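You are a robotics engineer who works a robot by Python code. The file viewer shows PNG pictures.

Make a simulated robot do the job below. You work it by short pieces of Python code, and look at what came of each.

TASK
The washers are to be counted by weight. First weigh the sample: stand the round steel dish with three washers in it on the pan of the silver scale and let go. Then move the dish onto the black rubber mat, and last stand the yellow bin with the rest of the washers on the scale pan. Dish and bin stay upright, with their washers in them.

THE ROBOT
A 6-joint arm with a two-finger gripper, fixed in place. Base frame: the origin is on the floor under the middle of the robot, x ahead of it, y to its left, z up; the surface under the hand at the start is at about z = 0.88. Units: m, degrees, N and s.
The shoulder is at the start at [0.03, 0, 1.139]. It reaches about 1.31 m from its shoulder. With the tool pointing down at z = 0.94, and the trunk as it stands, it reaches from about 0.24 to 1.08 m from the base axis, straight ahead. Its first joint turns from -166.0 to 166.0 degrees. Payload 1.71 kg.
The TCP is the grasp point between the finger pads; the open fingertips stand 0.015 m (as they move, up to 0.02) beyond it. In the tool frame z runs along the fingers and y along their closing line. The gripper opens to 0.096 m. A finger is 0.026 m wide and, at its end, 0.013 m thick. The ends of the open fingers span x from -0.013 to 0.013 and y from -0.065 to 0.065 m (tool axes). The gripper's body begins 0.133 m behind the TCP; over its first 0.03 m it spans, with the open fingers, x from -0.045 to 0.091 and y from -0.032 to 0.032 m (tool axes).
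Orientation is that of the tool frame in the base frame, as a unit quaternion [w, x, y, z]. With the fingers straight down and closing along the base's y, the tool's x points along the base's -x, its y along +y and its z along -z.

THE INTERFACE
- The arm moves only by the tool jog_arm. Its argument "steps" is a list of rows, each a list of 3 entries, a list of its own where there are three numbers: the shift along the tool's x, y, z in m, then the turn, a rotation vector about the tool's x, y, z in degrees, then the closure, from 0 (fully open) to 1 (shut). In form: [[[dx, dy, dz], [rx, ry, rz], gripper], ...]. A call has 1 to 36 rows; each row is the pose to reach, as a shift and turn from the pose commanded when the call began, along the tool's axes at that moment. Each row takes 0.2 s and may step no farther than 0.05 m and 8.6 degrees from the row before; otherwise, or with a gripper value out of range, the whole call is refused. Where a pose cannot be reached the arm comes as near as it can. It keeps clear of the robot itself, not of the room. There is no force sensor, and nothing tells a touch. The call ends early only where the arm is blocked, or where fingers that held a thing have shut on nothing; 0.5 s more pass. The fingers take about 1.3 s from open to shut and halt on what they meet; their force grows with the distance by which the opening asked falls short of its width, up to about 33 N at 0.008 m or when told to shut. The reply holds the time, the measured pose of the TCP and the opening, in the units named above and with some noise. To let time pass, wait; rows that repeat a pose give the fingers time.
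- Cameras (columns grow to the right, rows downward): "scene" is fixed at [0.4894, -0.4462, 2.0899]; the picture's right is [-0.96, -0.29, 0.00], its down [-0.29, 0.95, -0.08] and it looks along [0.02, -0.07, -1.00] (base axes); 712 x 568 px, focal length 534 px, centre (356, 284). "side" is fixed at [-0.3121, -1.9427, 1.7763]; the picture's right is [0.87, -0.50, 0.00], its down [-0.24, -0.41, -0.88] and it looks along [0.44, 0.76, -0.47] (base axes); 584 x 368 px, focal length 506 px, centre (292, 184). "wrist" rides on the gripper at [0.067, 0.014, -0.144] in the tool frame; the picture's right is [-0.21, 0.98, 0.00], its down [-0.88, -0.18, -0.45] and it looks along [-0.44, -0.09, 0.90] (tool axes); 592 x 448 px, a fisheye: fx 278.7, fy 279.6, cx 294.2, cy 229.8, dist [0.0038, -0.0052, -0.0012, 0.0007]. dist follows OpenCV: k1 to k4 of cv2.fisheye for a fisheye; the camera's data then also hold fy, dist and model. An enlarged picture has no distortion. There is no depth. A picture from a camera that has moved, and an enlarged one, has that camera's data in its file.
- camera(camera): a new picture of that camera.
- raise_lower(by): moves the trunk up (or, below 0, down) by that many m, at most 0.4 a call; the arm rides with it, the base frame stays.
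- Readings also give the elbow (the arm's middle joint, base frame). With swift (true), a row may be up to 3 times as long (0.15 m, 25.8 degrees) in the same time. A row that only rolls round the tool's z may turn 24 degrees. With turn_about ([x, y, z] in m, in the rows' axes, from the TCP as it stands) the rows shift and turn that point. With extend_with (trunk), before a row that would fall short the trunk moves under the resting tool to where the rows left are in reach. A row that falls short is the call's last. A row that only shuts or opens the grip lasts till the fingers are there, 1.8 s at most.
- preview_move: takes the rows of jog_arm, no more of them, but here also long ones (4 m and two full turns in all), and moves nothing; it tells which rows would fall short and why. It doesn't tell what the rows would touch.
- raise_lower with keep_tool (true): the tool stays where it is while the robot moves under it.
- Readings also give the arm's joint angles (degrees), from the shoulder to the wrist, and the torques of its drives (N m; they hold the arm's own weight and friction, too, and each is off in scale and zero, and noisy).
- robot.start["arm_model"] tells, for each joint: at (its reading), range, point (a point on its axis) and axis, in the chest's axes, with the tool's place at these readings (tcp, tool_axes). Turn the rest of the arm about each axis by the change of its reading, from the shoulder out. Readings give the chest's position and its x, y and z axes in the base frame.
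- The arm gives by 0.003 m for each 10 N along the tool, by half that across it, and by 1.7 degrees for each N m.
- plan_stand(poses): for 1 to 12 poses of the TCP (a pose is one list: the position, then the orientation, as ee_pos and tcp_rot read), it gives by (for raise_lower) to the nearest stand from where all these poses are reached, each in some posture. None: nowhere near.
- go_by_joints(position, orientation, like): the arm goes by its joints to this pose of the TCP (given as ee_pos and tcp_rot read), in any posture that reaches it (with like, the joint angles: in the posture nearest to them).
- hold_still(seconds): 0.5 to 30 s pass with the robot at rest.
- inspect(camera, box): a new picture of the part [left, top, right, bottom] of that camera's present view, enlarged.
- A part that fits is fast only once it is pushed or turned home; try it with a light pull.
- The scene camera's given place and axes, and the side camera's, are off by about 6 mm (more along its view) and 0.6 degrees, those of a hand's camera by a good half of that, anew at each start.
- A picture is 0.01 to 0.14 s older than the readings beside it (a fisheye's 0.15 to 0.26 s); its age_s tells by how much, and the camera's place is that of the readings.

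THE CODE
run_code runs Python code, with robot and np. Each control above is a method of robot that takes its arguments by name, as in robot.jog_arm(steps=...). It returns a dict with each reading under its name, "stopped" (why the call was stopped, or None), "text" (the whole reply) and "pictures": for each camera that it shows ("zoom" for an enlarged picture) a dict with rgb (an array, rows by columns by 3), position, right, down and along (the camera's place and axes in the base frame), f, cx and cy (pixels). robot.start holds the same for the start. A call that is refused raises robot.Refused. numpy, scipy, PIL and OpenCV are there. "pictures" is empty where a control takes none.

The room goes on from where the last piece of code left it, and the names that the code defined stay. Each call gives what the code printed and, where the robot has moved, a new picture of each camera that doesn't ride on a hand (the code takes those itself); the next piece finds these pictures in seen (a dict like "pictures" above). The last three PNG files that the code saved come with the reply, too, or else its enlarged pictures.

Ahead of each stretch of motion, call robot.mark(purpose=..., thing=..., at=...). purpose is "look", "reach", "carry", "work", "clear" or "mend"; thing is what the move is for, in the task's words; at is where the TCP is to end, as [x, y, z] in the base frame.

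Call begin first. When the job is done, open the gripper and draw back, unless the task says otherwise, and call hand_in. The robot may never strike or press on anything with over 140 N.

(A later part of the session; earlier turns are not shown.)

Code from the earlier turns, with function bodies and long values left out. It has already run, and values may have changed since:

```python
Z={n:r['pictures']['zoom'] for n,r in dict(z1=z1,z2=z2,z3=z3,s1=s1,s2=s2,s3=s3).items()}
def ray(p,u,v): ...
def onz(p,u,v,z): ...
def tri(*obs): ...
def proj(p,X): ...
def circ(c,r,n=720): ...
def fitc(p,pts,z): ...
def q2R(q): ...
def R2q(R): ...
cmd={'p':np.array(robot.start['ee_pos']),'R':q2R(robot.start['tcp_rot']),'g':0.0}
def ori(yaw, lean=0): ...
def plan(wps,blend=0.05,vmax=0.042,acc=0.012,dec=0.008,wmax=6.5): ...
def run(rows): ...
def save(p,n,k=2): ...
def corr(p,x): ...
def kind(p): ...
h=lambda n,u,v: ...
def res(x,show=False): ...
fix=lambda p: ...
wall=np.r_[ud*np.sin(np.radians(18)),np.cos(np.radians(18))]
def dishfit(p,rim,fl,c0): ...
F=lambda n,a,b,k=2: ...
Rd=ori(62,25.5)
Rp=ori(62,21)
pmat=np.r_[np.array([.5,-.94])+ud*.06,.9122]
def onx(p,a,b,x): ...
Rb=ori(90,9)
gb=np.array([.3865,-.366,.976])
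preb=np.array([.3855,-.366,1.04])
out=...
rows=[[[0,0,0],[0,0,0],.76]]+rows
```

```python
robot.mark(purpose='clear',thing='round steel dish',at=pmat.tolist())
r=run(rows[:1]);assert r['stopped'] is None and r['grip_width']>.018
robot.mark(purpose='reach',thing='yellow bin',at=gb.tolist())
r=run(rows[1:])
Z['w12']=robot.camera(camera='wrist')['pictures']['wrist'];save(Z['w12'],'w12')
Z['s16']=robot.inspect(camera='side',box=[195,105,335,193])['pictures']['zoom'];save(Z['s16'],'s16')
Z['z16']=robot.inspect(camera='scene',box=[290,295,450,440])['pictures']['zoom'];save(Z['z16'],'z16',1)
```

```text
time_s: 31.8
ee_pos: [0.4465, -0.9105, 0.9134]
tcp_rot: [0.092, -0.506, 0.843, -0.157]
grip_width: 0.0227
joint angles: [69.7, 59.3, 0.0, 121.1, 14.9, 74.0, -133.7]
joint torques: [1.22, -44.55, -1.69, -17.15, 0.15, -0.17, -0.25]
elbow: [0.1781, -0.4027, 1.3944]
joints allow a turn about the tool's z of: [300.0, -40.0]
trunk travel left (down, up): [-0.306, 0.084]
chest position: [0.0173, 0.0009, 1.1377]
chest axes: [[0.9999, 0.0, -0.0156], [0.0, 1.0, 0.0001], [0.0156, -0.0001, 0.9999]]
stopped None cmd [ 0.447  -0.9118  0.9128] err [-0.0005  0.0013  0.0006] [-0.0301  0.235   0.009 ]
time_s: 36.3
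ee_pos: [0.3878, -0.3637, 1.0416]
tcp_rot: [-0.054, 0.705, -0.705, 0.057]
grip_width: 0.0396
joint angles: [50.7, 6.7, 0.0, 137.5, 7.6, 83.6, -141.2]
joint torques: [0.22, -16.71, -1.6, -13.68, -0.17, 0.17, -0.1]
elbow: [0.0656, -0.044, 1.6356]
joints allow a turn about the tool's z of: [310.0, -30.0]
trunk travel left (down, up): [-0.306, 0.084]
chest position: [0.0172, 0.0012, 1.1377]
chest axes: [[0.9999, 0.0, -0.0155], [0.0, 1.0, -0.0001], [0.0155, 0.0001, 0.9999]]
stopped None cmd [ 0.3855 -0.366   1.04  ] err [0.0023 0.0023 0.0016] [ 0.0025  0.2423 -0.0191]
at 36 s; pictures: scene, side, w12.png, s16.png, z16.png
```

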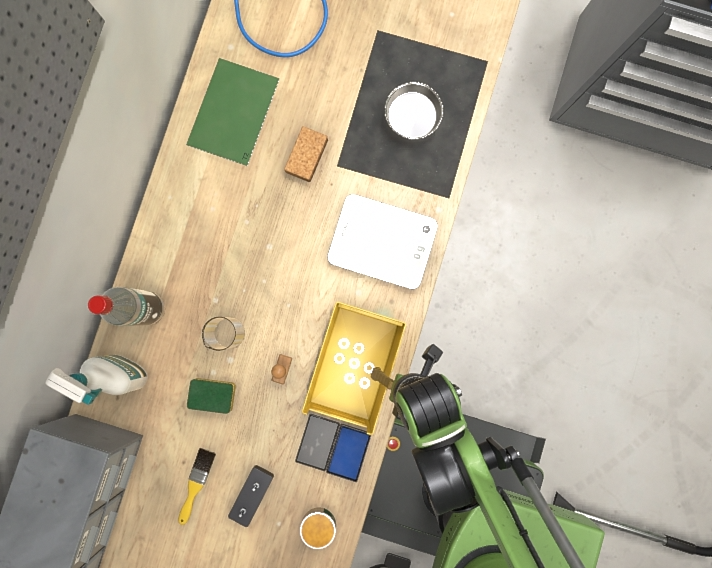

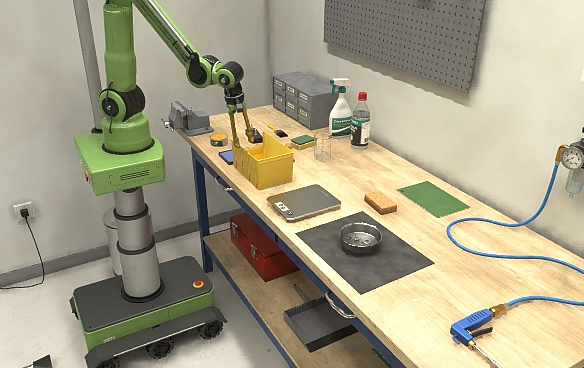

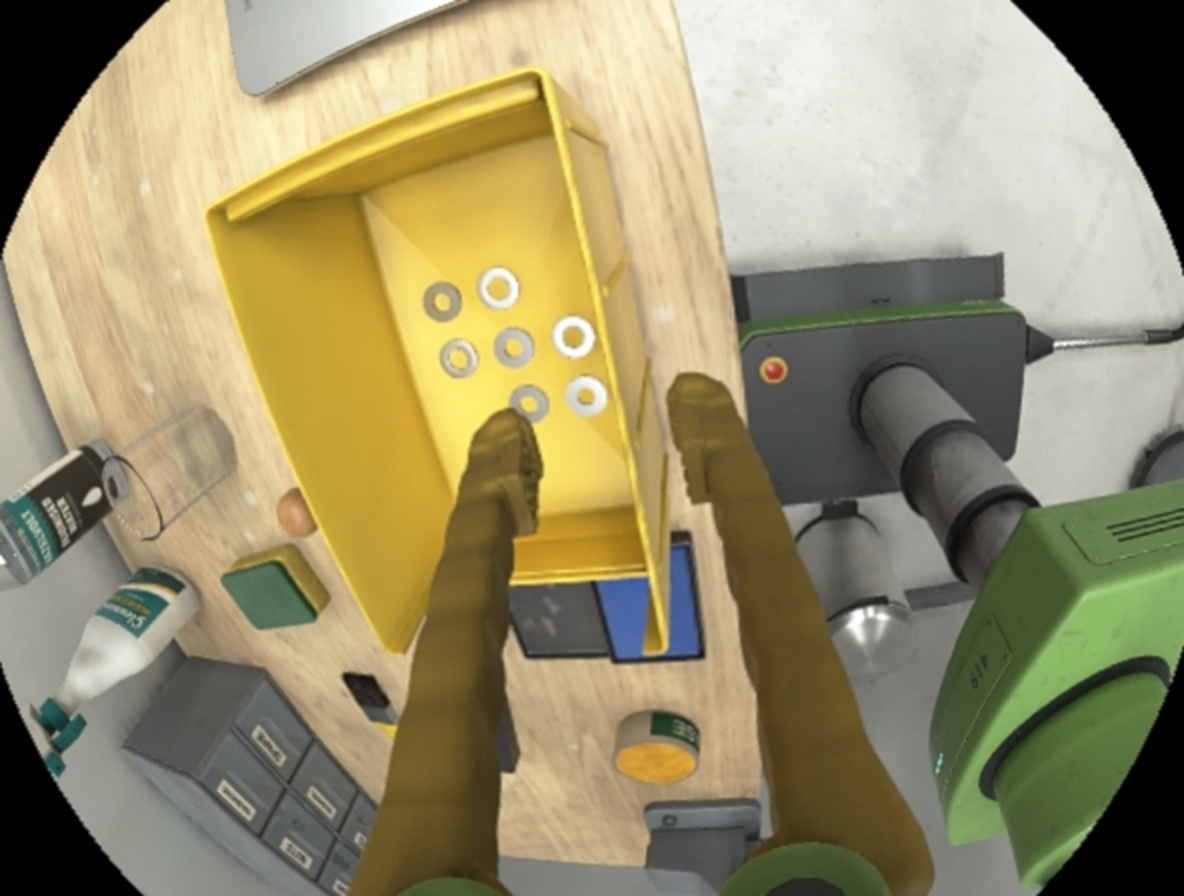

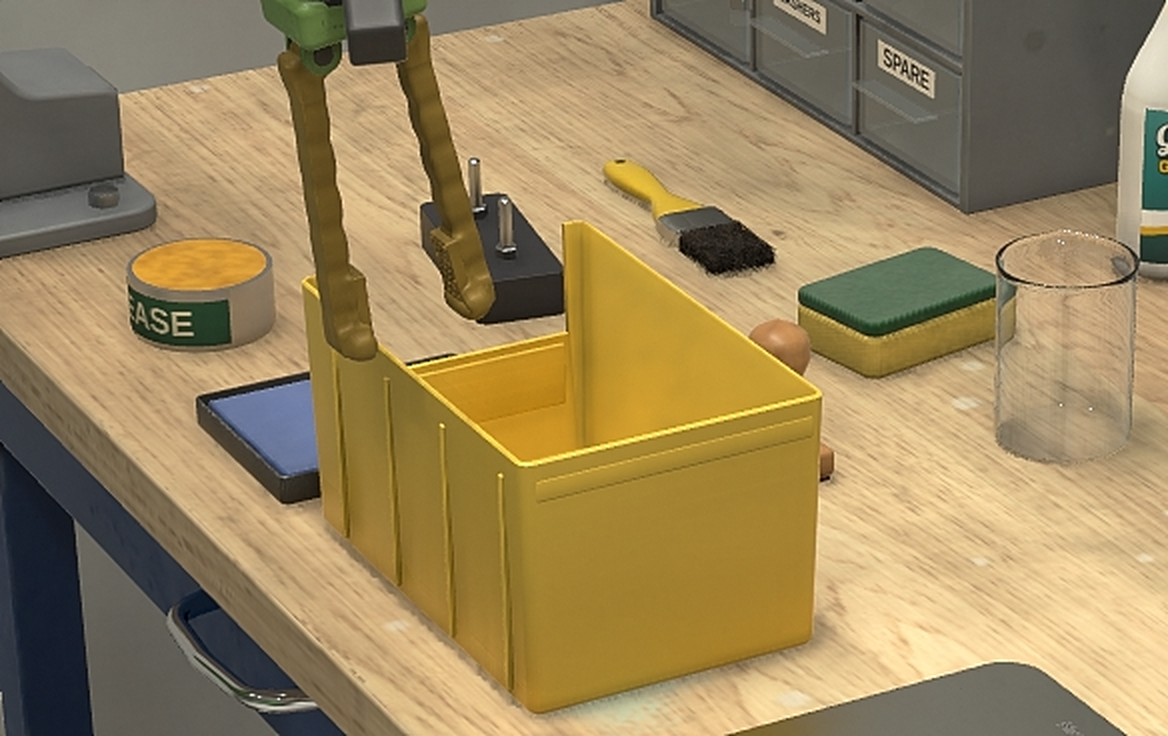

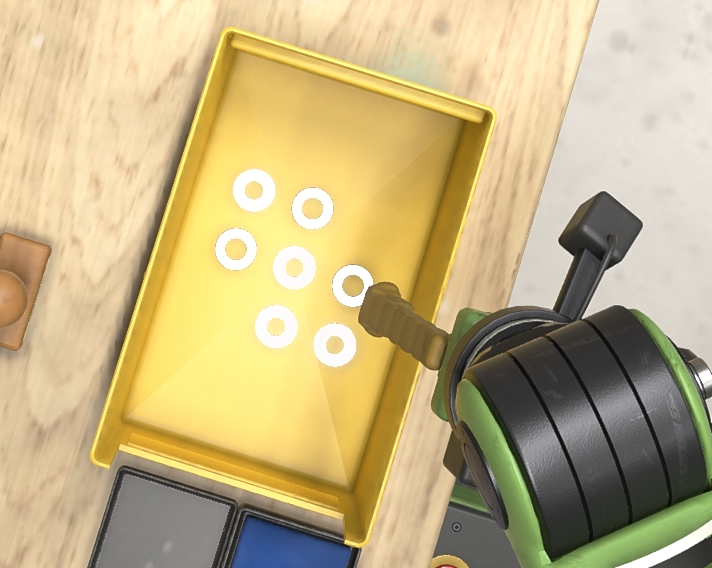

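```python
print([onz(*F('w12',*a),1.004) for a in [(544,70),(209,211),(663,652),(402,654),(599,300),(622,415)]])
print([onz(*F('w12',*a),.990) for a in [(568,121),(609,290),(639,440)]])
print(Z['w12']['position']-Rb.apply([.067,.014,-.144]))
print(onz(*F('z16',380,308,1),1.035),np.array(r['ee_pos'])+Rb.apply([0,-.030,.011]))
print(proj(fix(Z['s16']),[np.array(r['ee_pos'])+Rb.apply([0,s*.030,.011]) for s in(1,-1)])*2)
```

```text
[array([ 0.388 , -0.4751,  1.004 ]), array([ 0.5325, -0.4757,  1.004 ]), array([ 0.39  , -0.2468,  1.004 ]), array([ 0.5261, -0.2457,  1.004 ]), array([ 0.3873, -0.4001,  1.004 ]), array([ 0.3877, -0.3605,  1.004 ])]
[array([ 0.387 , -0.4593,  0.99  ]), array([ 0.3859, -0.4005,  0.99  ]), array([ 0.386 , -0.3441,  0.99  ])]
[ 0.3874 -0.3641  1.0414]
[ 0.4166 -0.3658  1.035 ] [ 0.4192 -0.3637  1.0354]
[[350.2085 336.7708]
 [472.0801 291.0324]]
at 36 s; pictures: none, as the robot has not moved
```

```python
gb=np.array([.386,-.3672,.9755])
robot.mark(purpose='reach',thing='yellow bin',at=gb.tolist())
rows,out=plan([(gb,Rb,.7)],vmax=.02,acc=.008,dec=.006)
rows.append([rows[-1][0],rows[-1][1],1.0])
r=run(rows)
Z['w13']=robot.camera(camera='wrist')['pictures']['wrist'];save(Z['w13'],'w13')
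Z['s17']=robot.inspect(camera='side',box=[195,105,335,193])['pictures']['zoom'];save(Z['s17'],'s17')
Z['w13z']=robot.inspect(camera='wrist',box=[245,170,365,290])['pictures']['zoom'];save(Z['w13z'],'w13z',1)
```

```text
time_s: 38.7
ee_pos: [0.3865, -0.3647, 0.975]
tcp_rot: [0.052, -0.705, 0.706, -0.05]
grip_width: 0.0032
joint angles: [50.4, 15.0, 0.0, 148.1, 7.0, 84.3, -140.7]
joint torques: [-0.12, -18.4, -1.43, -11.82, 0.3, -0.18, -0.13]
elbow: [0.113, -0.1002, 1.6208]
joints allow a turn about the tool's z of: [310.0, -30.0]
trunk travel left (down, up): [-0.306, 0.084]
chest position: [0.0172, 0.001, 1.1377]
chest axes: [[0.9999, 0.0, -0.0156], [0.0, 1.0, 0.0], [0.0156, 0.0, 0.9999]]
stopped None cmd [ 0.386  -0.3672  0.9755] err [ 0.0005  0.0025 -0.0005] [-0.7307 -0.1551  0.0935]
at 39 s; pictures: scene, side, w13.png, s17.png, w13z.png
```

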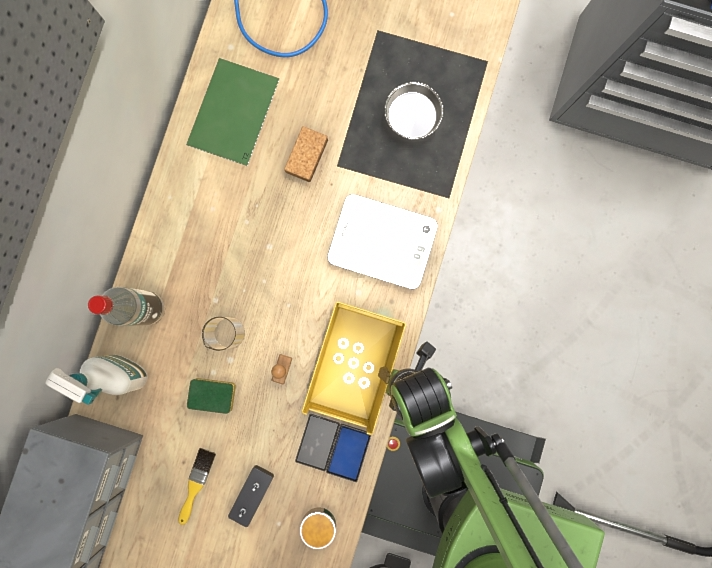

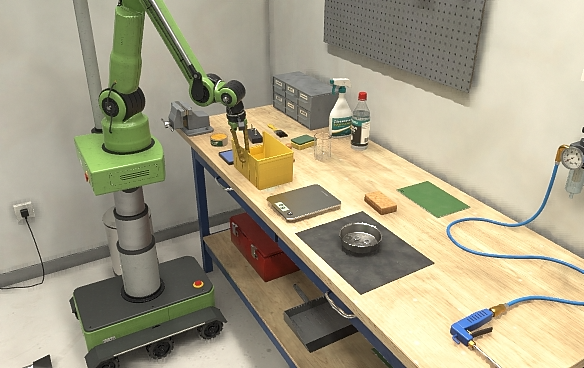

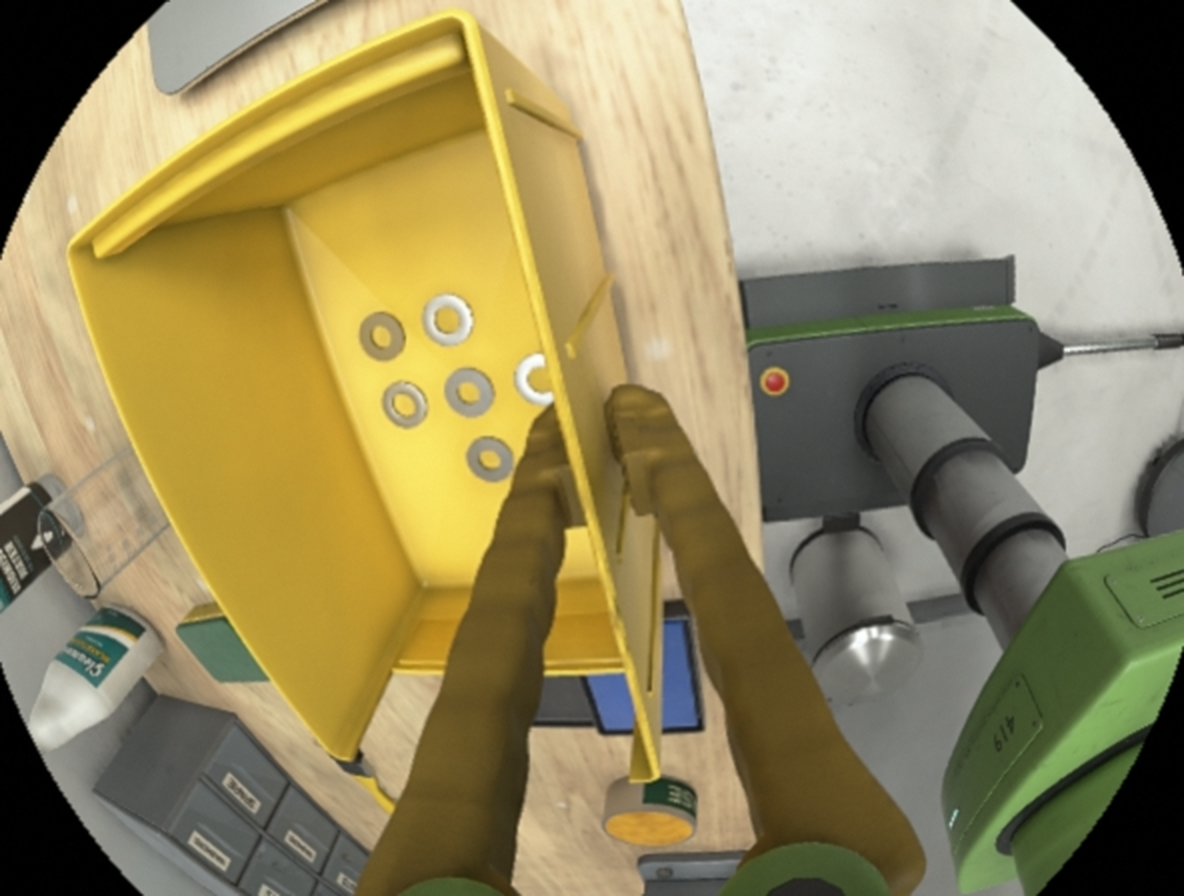

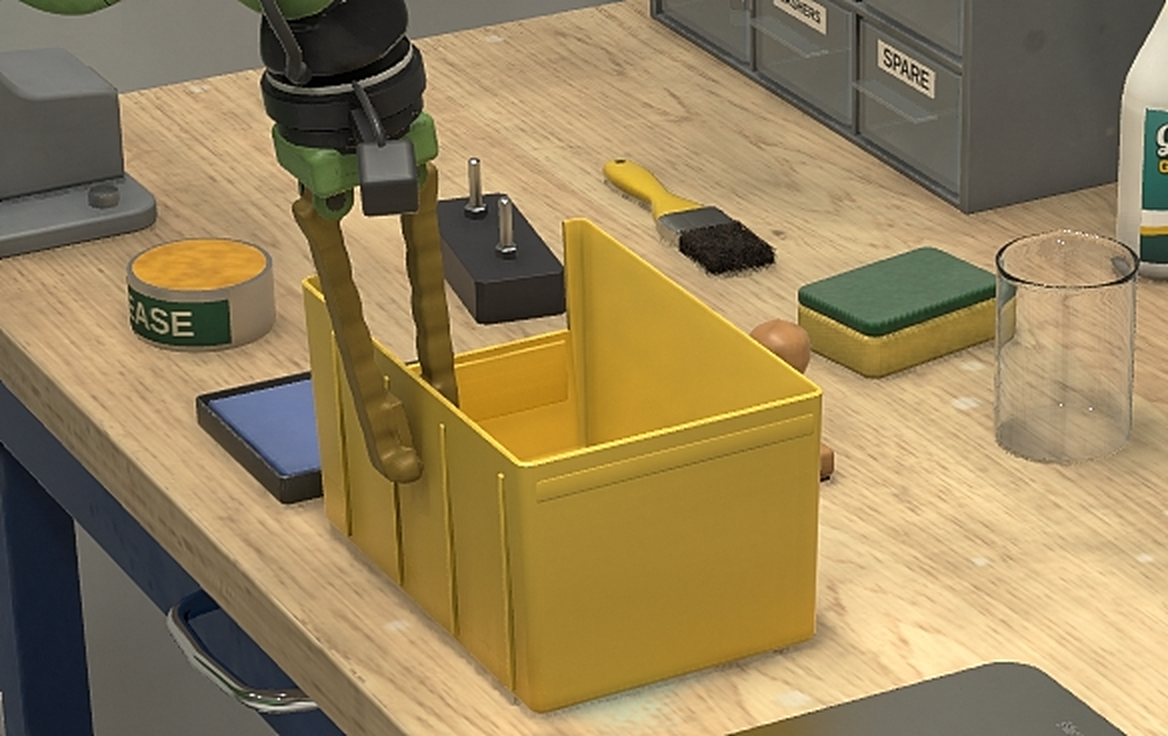

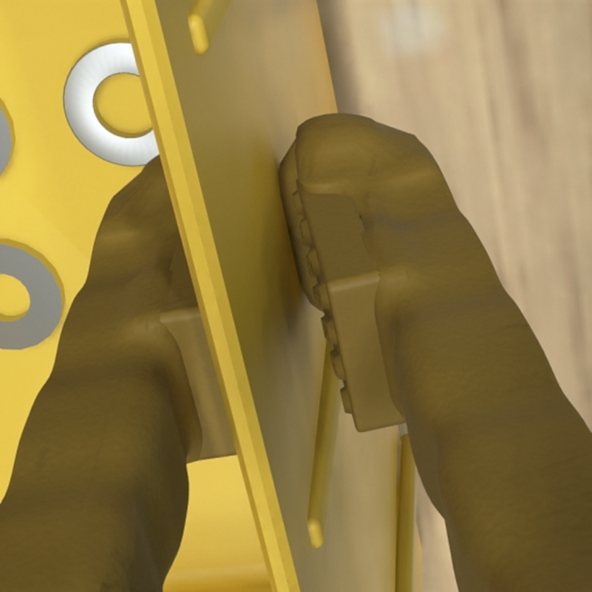

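```python
pb=gb+[.035,-.279,.0172]
robot.mark(purpose='carry',thing='yellow bin',at=pb.tolist())
rows,out=plan([(gb+[.001,-.008,.045],Rb,1)],vmax=.011,acc=.004,dec=.005)
r=run(rows)
Z['w14']=robot.camera(camera='wrist')['pictures']['wrist'];save(Z['w14'],'w14')
Z['s18']=robot.inspect(camera='side',box=[195,105,335,193])['pictures']['zoom'];save(Z['s18'],'s18')
Z['z18']=robot.inspect(camera='scene',box=[290,295,450,440])['pictures']['zoom'];save(Z['z18'],'z18',1)
```

```text
time_s: 40.6
ee_pos: [0.3885, -0.3721, 1.022]
tcp_rot: [0.054, -0.705, 0.705, -0.055]
grip_width: 0.0032
joint angles: [51.2, 9.8, 0.0, 140.5, 7.5, 83.9, -141.5]
joint torques: [-0.01, -18.68, -1.88, -14.16, 0.23, -0.2, -0.11]
elbow: [0.0818, -0.065, 1.6299]
joints allow a turn about the tool's z of: [310.0, -30.0]
trunk travel left (down, up): [-0.306, 0.084]
chest position: [0.0173, 0.001, 1.1377]
chest axes: [[0.9999, 0.0, -0.0157], [0.0, 1.0, 0.0001], [0.0157, -0.0001, 0.9999]]
stopped None cmd [ 0.387  -0.3752  1.0205] err [0.0015 0.0031 0.0015] [-0.1591  0.0808 -0.0064]
at 41 s; pictures: scene, side, w14.png, s18.png, z18.png
```

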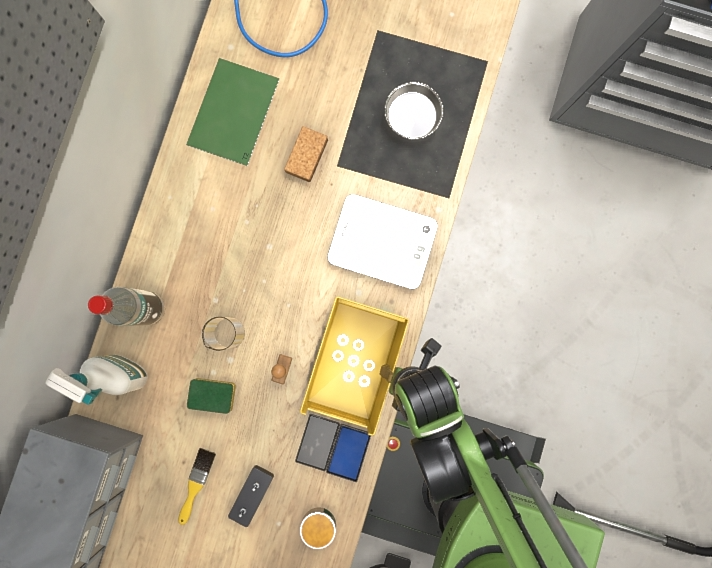

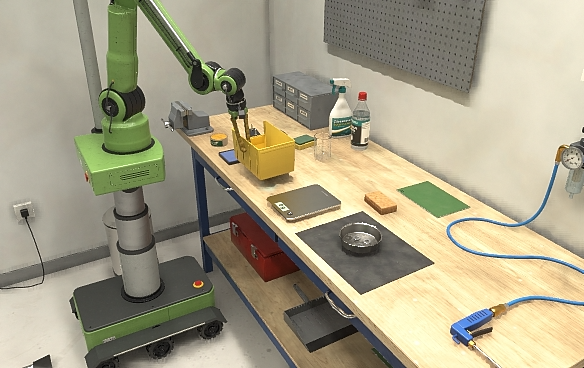

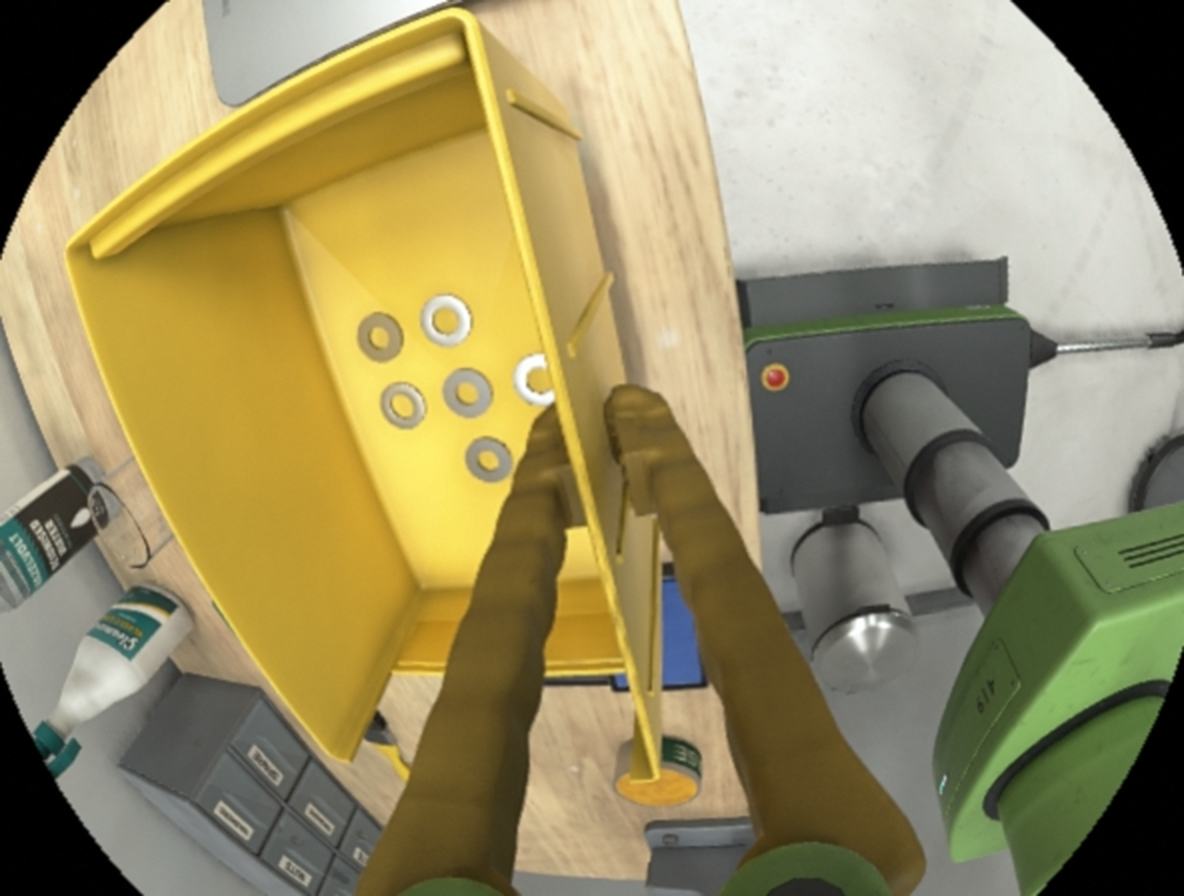

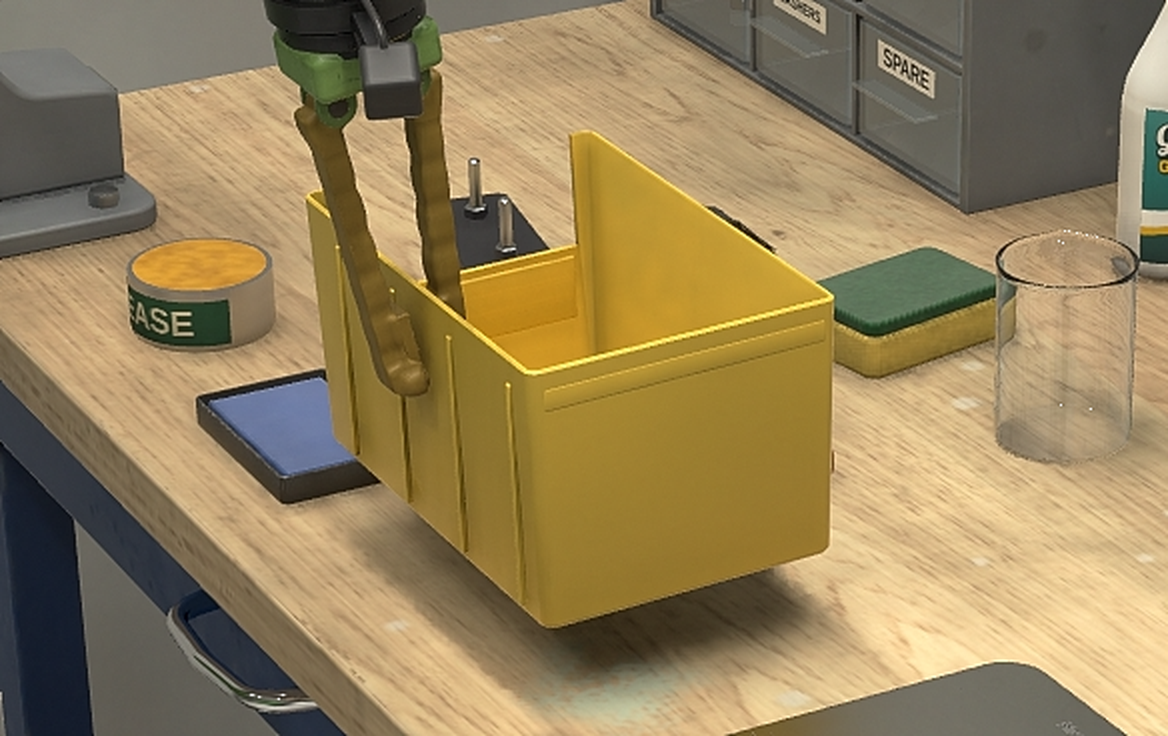

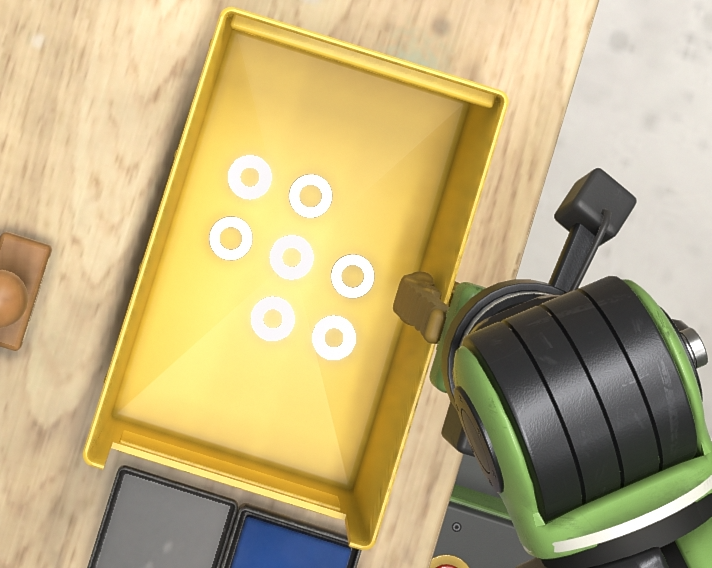

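```python
A=tri(F('z18',226,9,1),F('s18',833,296))[0];B=tri(F('z18',507,95,1),F('s18',526,374))[0];C=tri(F('z18',372,547,1),F('s18',308,195))[0]
tilt=np.degrees(np.arctan2(A[2]-B[2]-.001,A[0]-B[0]));print(A,B,C,tilt)
Rq=ori(90,9-float(np.clip(tilt,0.5,1.8)))
pb=np.array([.422,-.6455,.9912])
robot.mark(purpose='carry',thing='yellow bin',at=pb.tolist())
rows,out=plan([(np.array([.415,-.47,1.026]),Rq,1),(pb+[0,0,.034],Rq,1),(pb,Rq,1)],blend=.035,vmax=.03,acc=.006,dec=.003)
r=run(rows)
Z['w15']=robot.camera(camera='wrist')['pictures']['wrist'];save(Z['w15'],'w15')
Z['s19']=robot.inspect(camera='side',box=[235,140,385,235])['pictures']['zoom'];save(Z['s19'],'s19')
Z['z19']=robot.inspect(camera='scene',box=[300,155,460,315])['pictures']['zoom'];save(Z['z19'],'z19',1)
```

```text
[ 0.5335 -0.4844  1.0547] [ 0.3873 -0.4848  1.05  ] [ 0.3879 -0.2557  1.0493] 1.449908573906909
time_s: 44.5
ee_pos: [0.4223, -0.6436, 0.9931]
tcp_rot: [-0.045, 0.706, -0.706, 0.048]
grip_width: 0.0032
joint angles: [62.2, 34.2, 0.0, 131.1, 7.4, 86.0, -152.4]
joint torques: [0.77, -32.66, -1.73, -13.41, -0.02, 0.75, -0.22]
elbow: [0.1623, -0.2494, 1.5547]
joints allow a turn about the tool's z of: [320.0, -20.0]
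trunk travel left (down, up): [-0.306, 0.084]
chest position: [0.0174, 0.001, 1.1378]
chest axes: [[0.9999, 0.0, -0.0157], [0.0, 1.0, 0.0], [0.0157, 0.0, 0.9999]]
stopped None cmd [ 0.422  -0.6455  0.9912] err [0.0003 0.0019 0.0019] [-0.0135  0.2424 -0.016 ]
at 44 s; pictures: scene, side, w15.png, s19.png, z19.png
```

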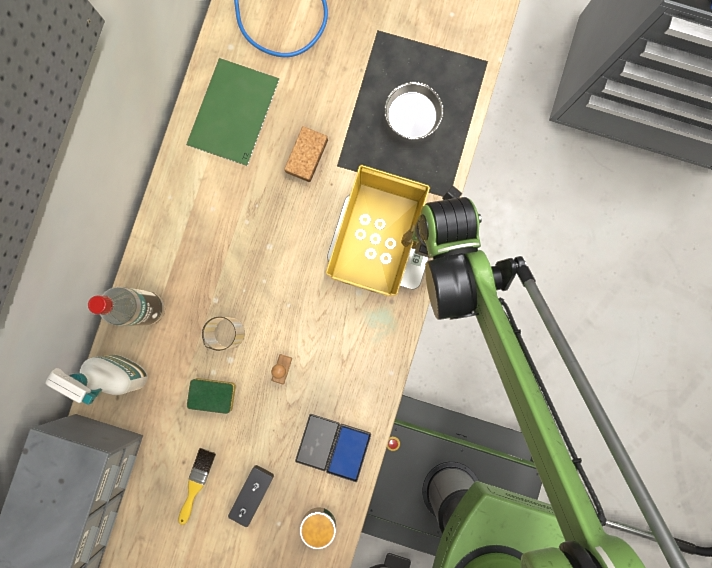

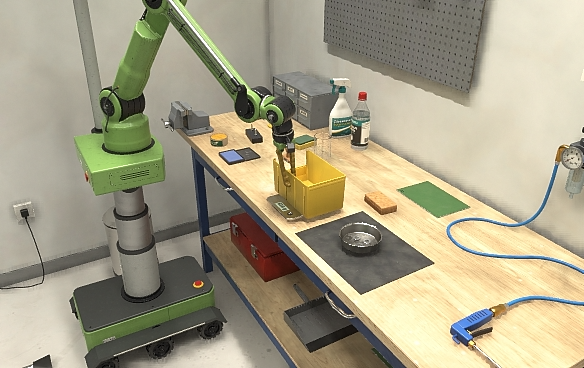

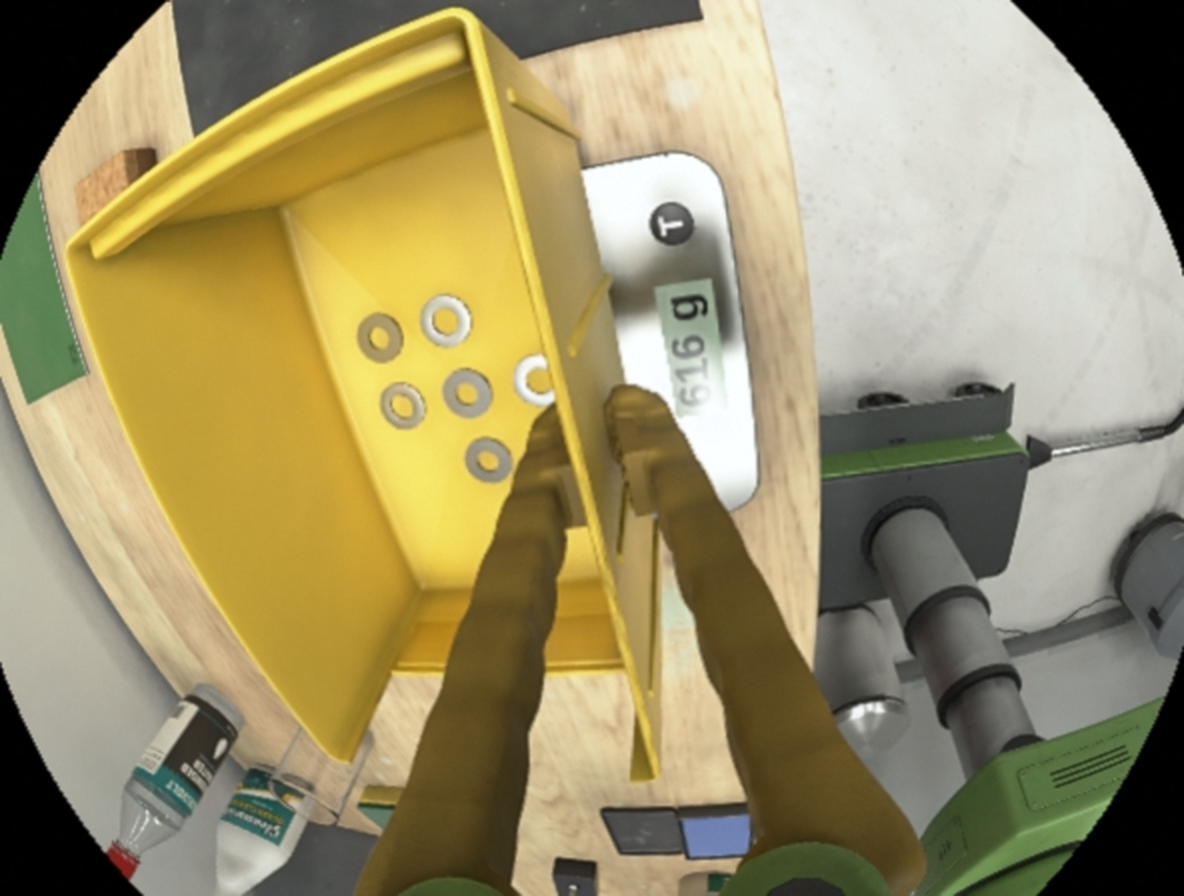

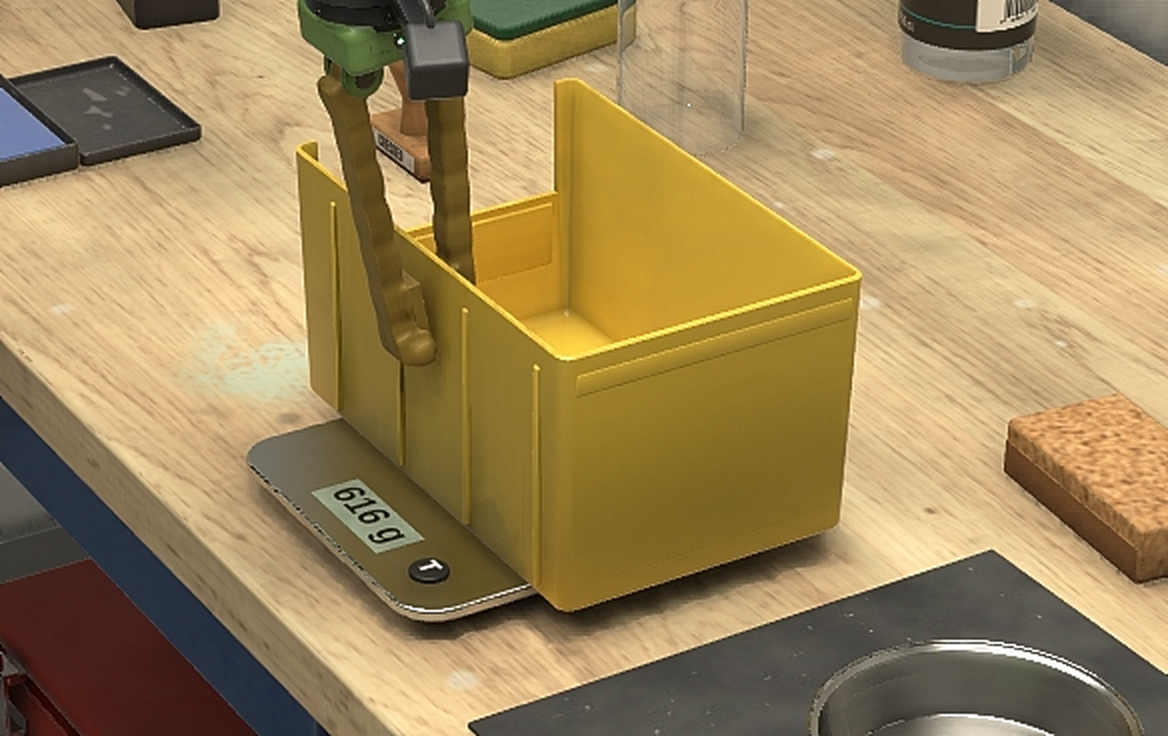

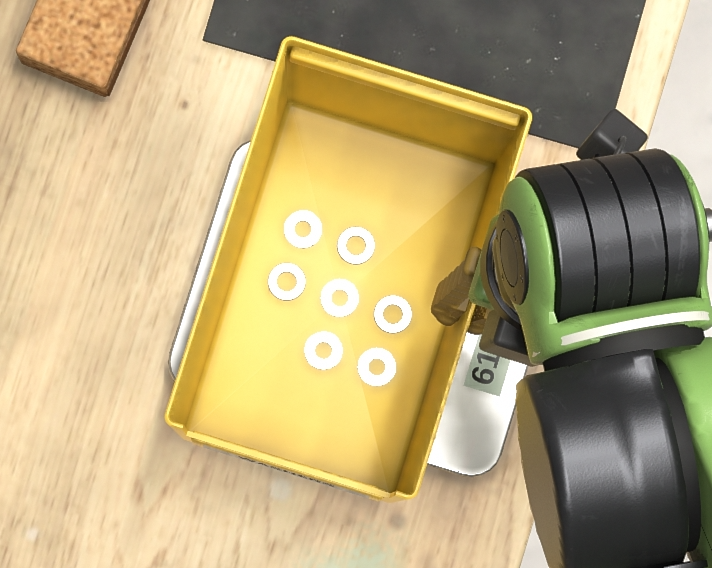

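```python
end=np.array([.37,-.52,1.17])
robot.mark(purpose='clear',thing='yellow bin',at=end.tolist())
cmd['g']=.65
rows,out=plan([(pb+[0,0,.11],Rq,.3),(end,Rq,0)],blend=.045,vmax=.04,acc=.009,dec=.008)
r=run([[[0,0,0],[0,0,0],.65]]+rows)
save(robot.inspect(camera='side',box=[245,140,425,270])['pictures']['zoom'],'f1')
save(robot.inspect(camera='scene',box=[300,155,460,315])['pictures']['zoom'],'f2',1)
save(robot.inspect(camera='scene',box=[375,75,455,145])['pictures']['zoom'],'f3',1)
```

```text
time_s: 47.9
ee_pos: [0.3708, -0.5175, 1.1698]
tcp_rot: [0.045, -0.705, 0.706, -0.046]
grip_width: 0.0962
joint angles: [61.1, 9.2, 0.0, 116.6, 7.2, 86.0, -151.2]
joint torques: [0.7, -21.06, -1.46, -17.65, -0.04, 0.21, -0.22]
elbow: [0.0705, -0.0722, 1.6306]
joints allow a turn about the tool's z of: [320.0, -20.0]
trunk travel left (down, up): [-0.306, 0.084]
chest position: [0.0173, 0.0009, 1.1377]
chest axes: [[0.9999, 0.0, -0.0156], [0.0, 1.0, 0.0001], [0.0156, -0.0001, 0.9999]]
stopped None cmd [ 0.37 -0.52  1.17] err [ 0.0008  0.0025 -0.0002] [-0.1699  0.0862  0.0755]
at 48 s; pictures: scene, side, f1.png, f2.png, f3.png
```

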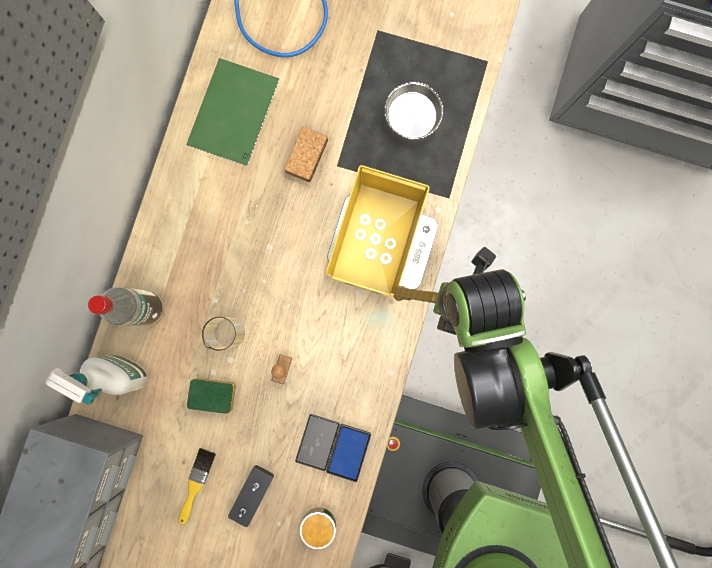

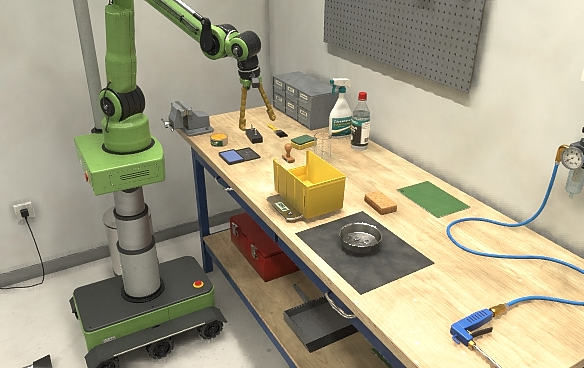

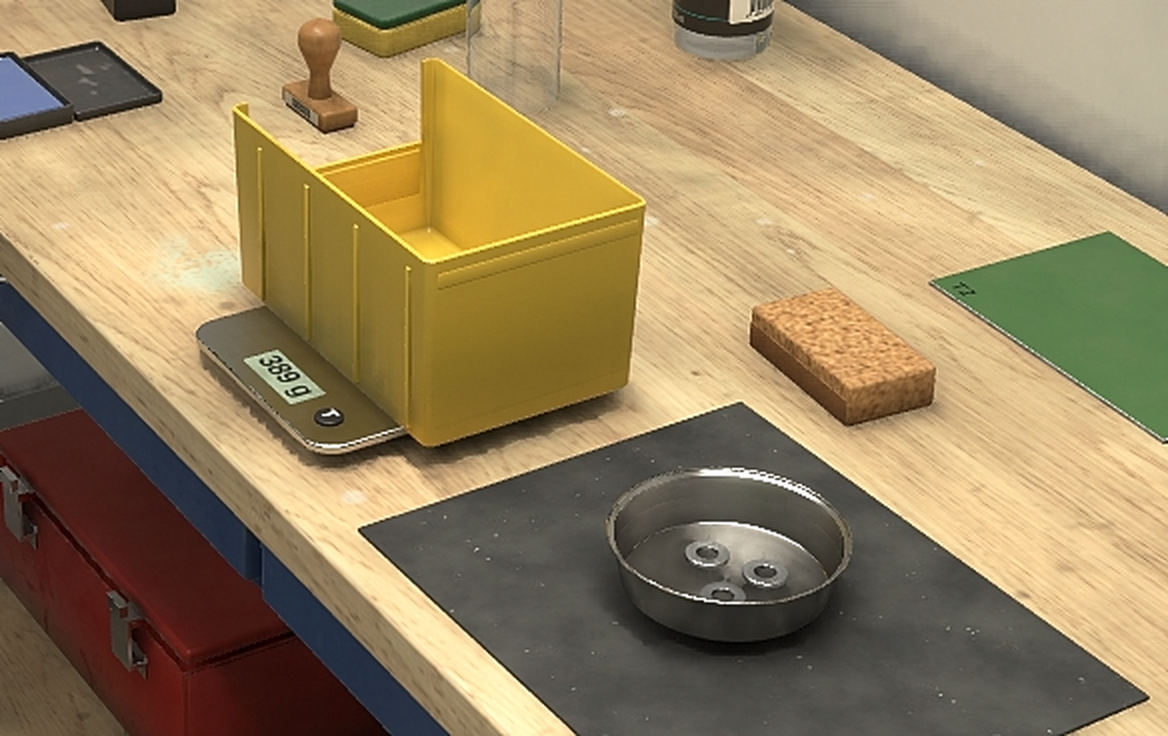

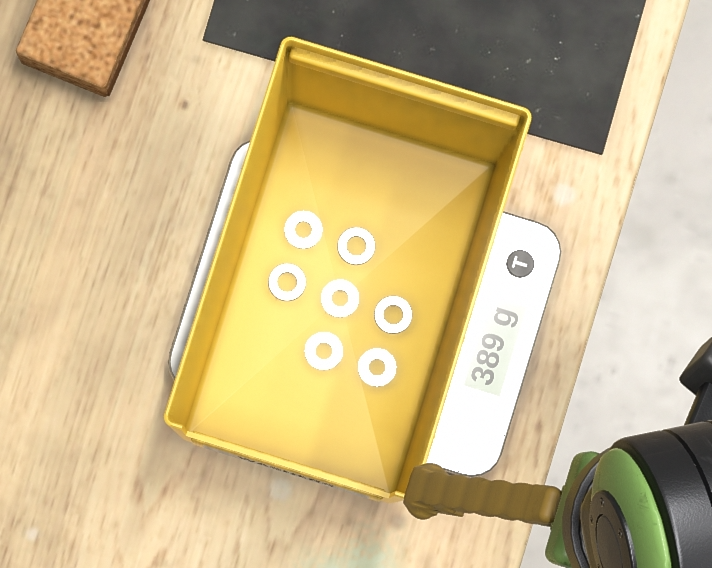

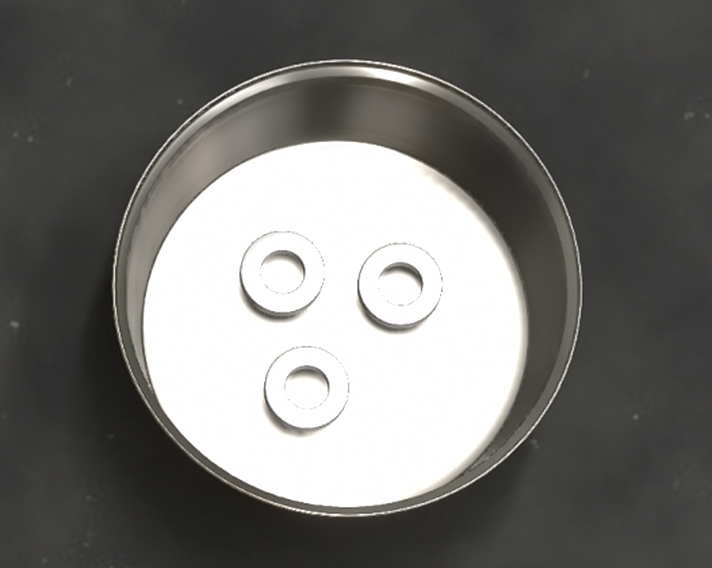

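Request:
hand_in()

```text
Handed in.
```

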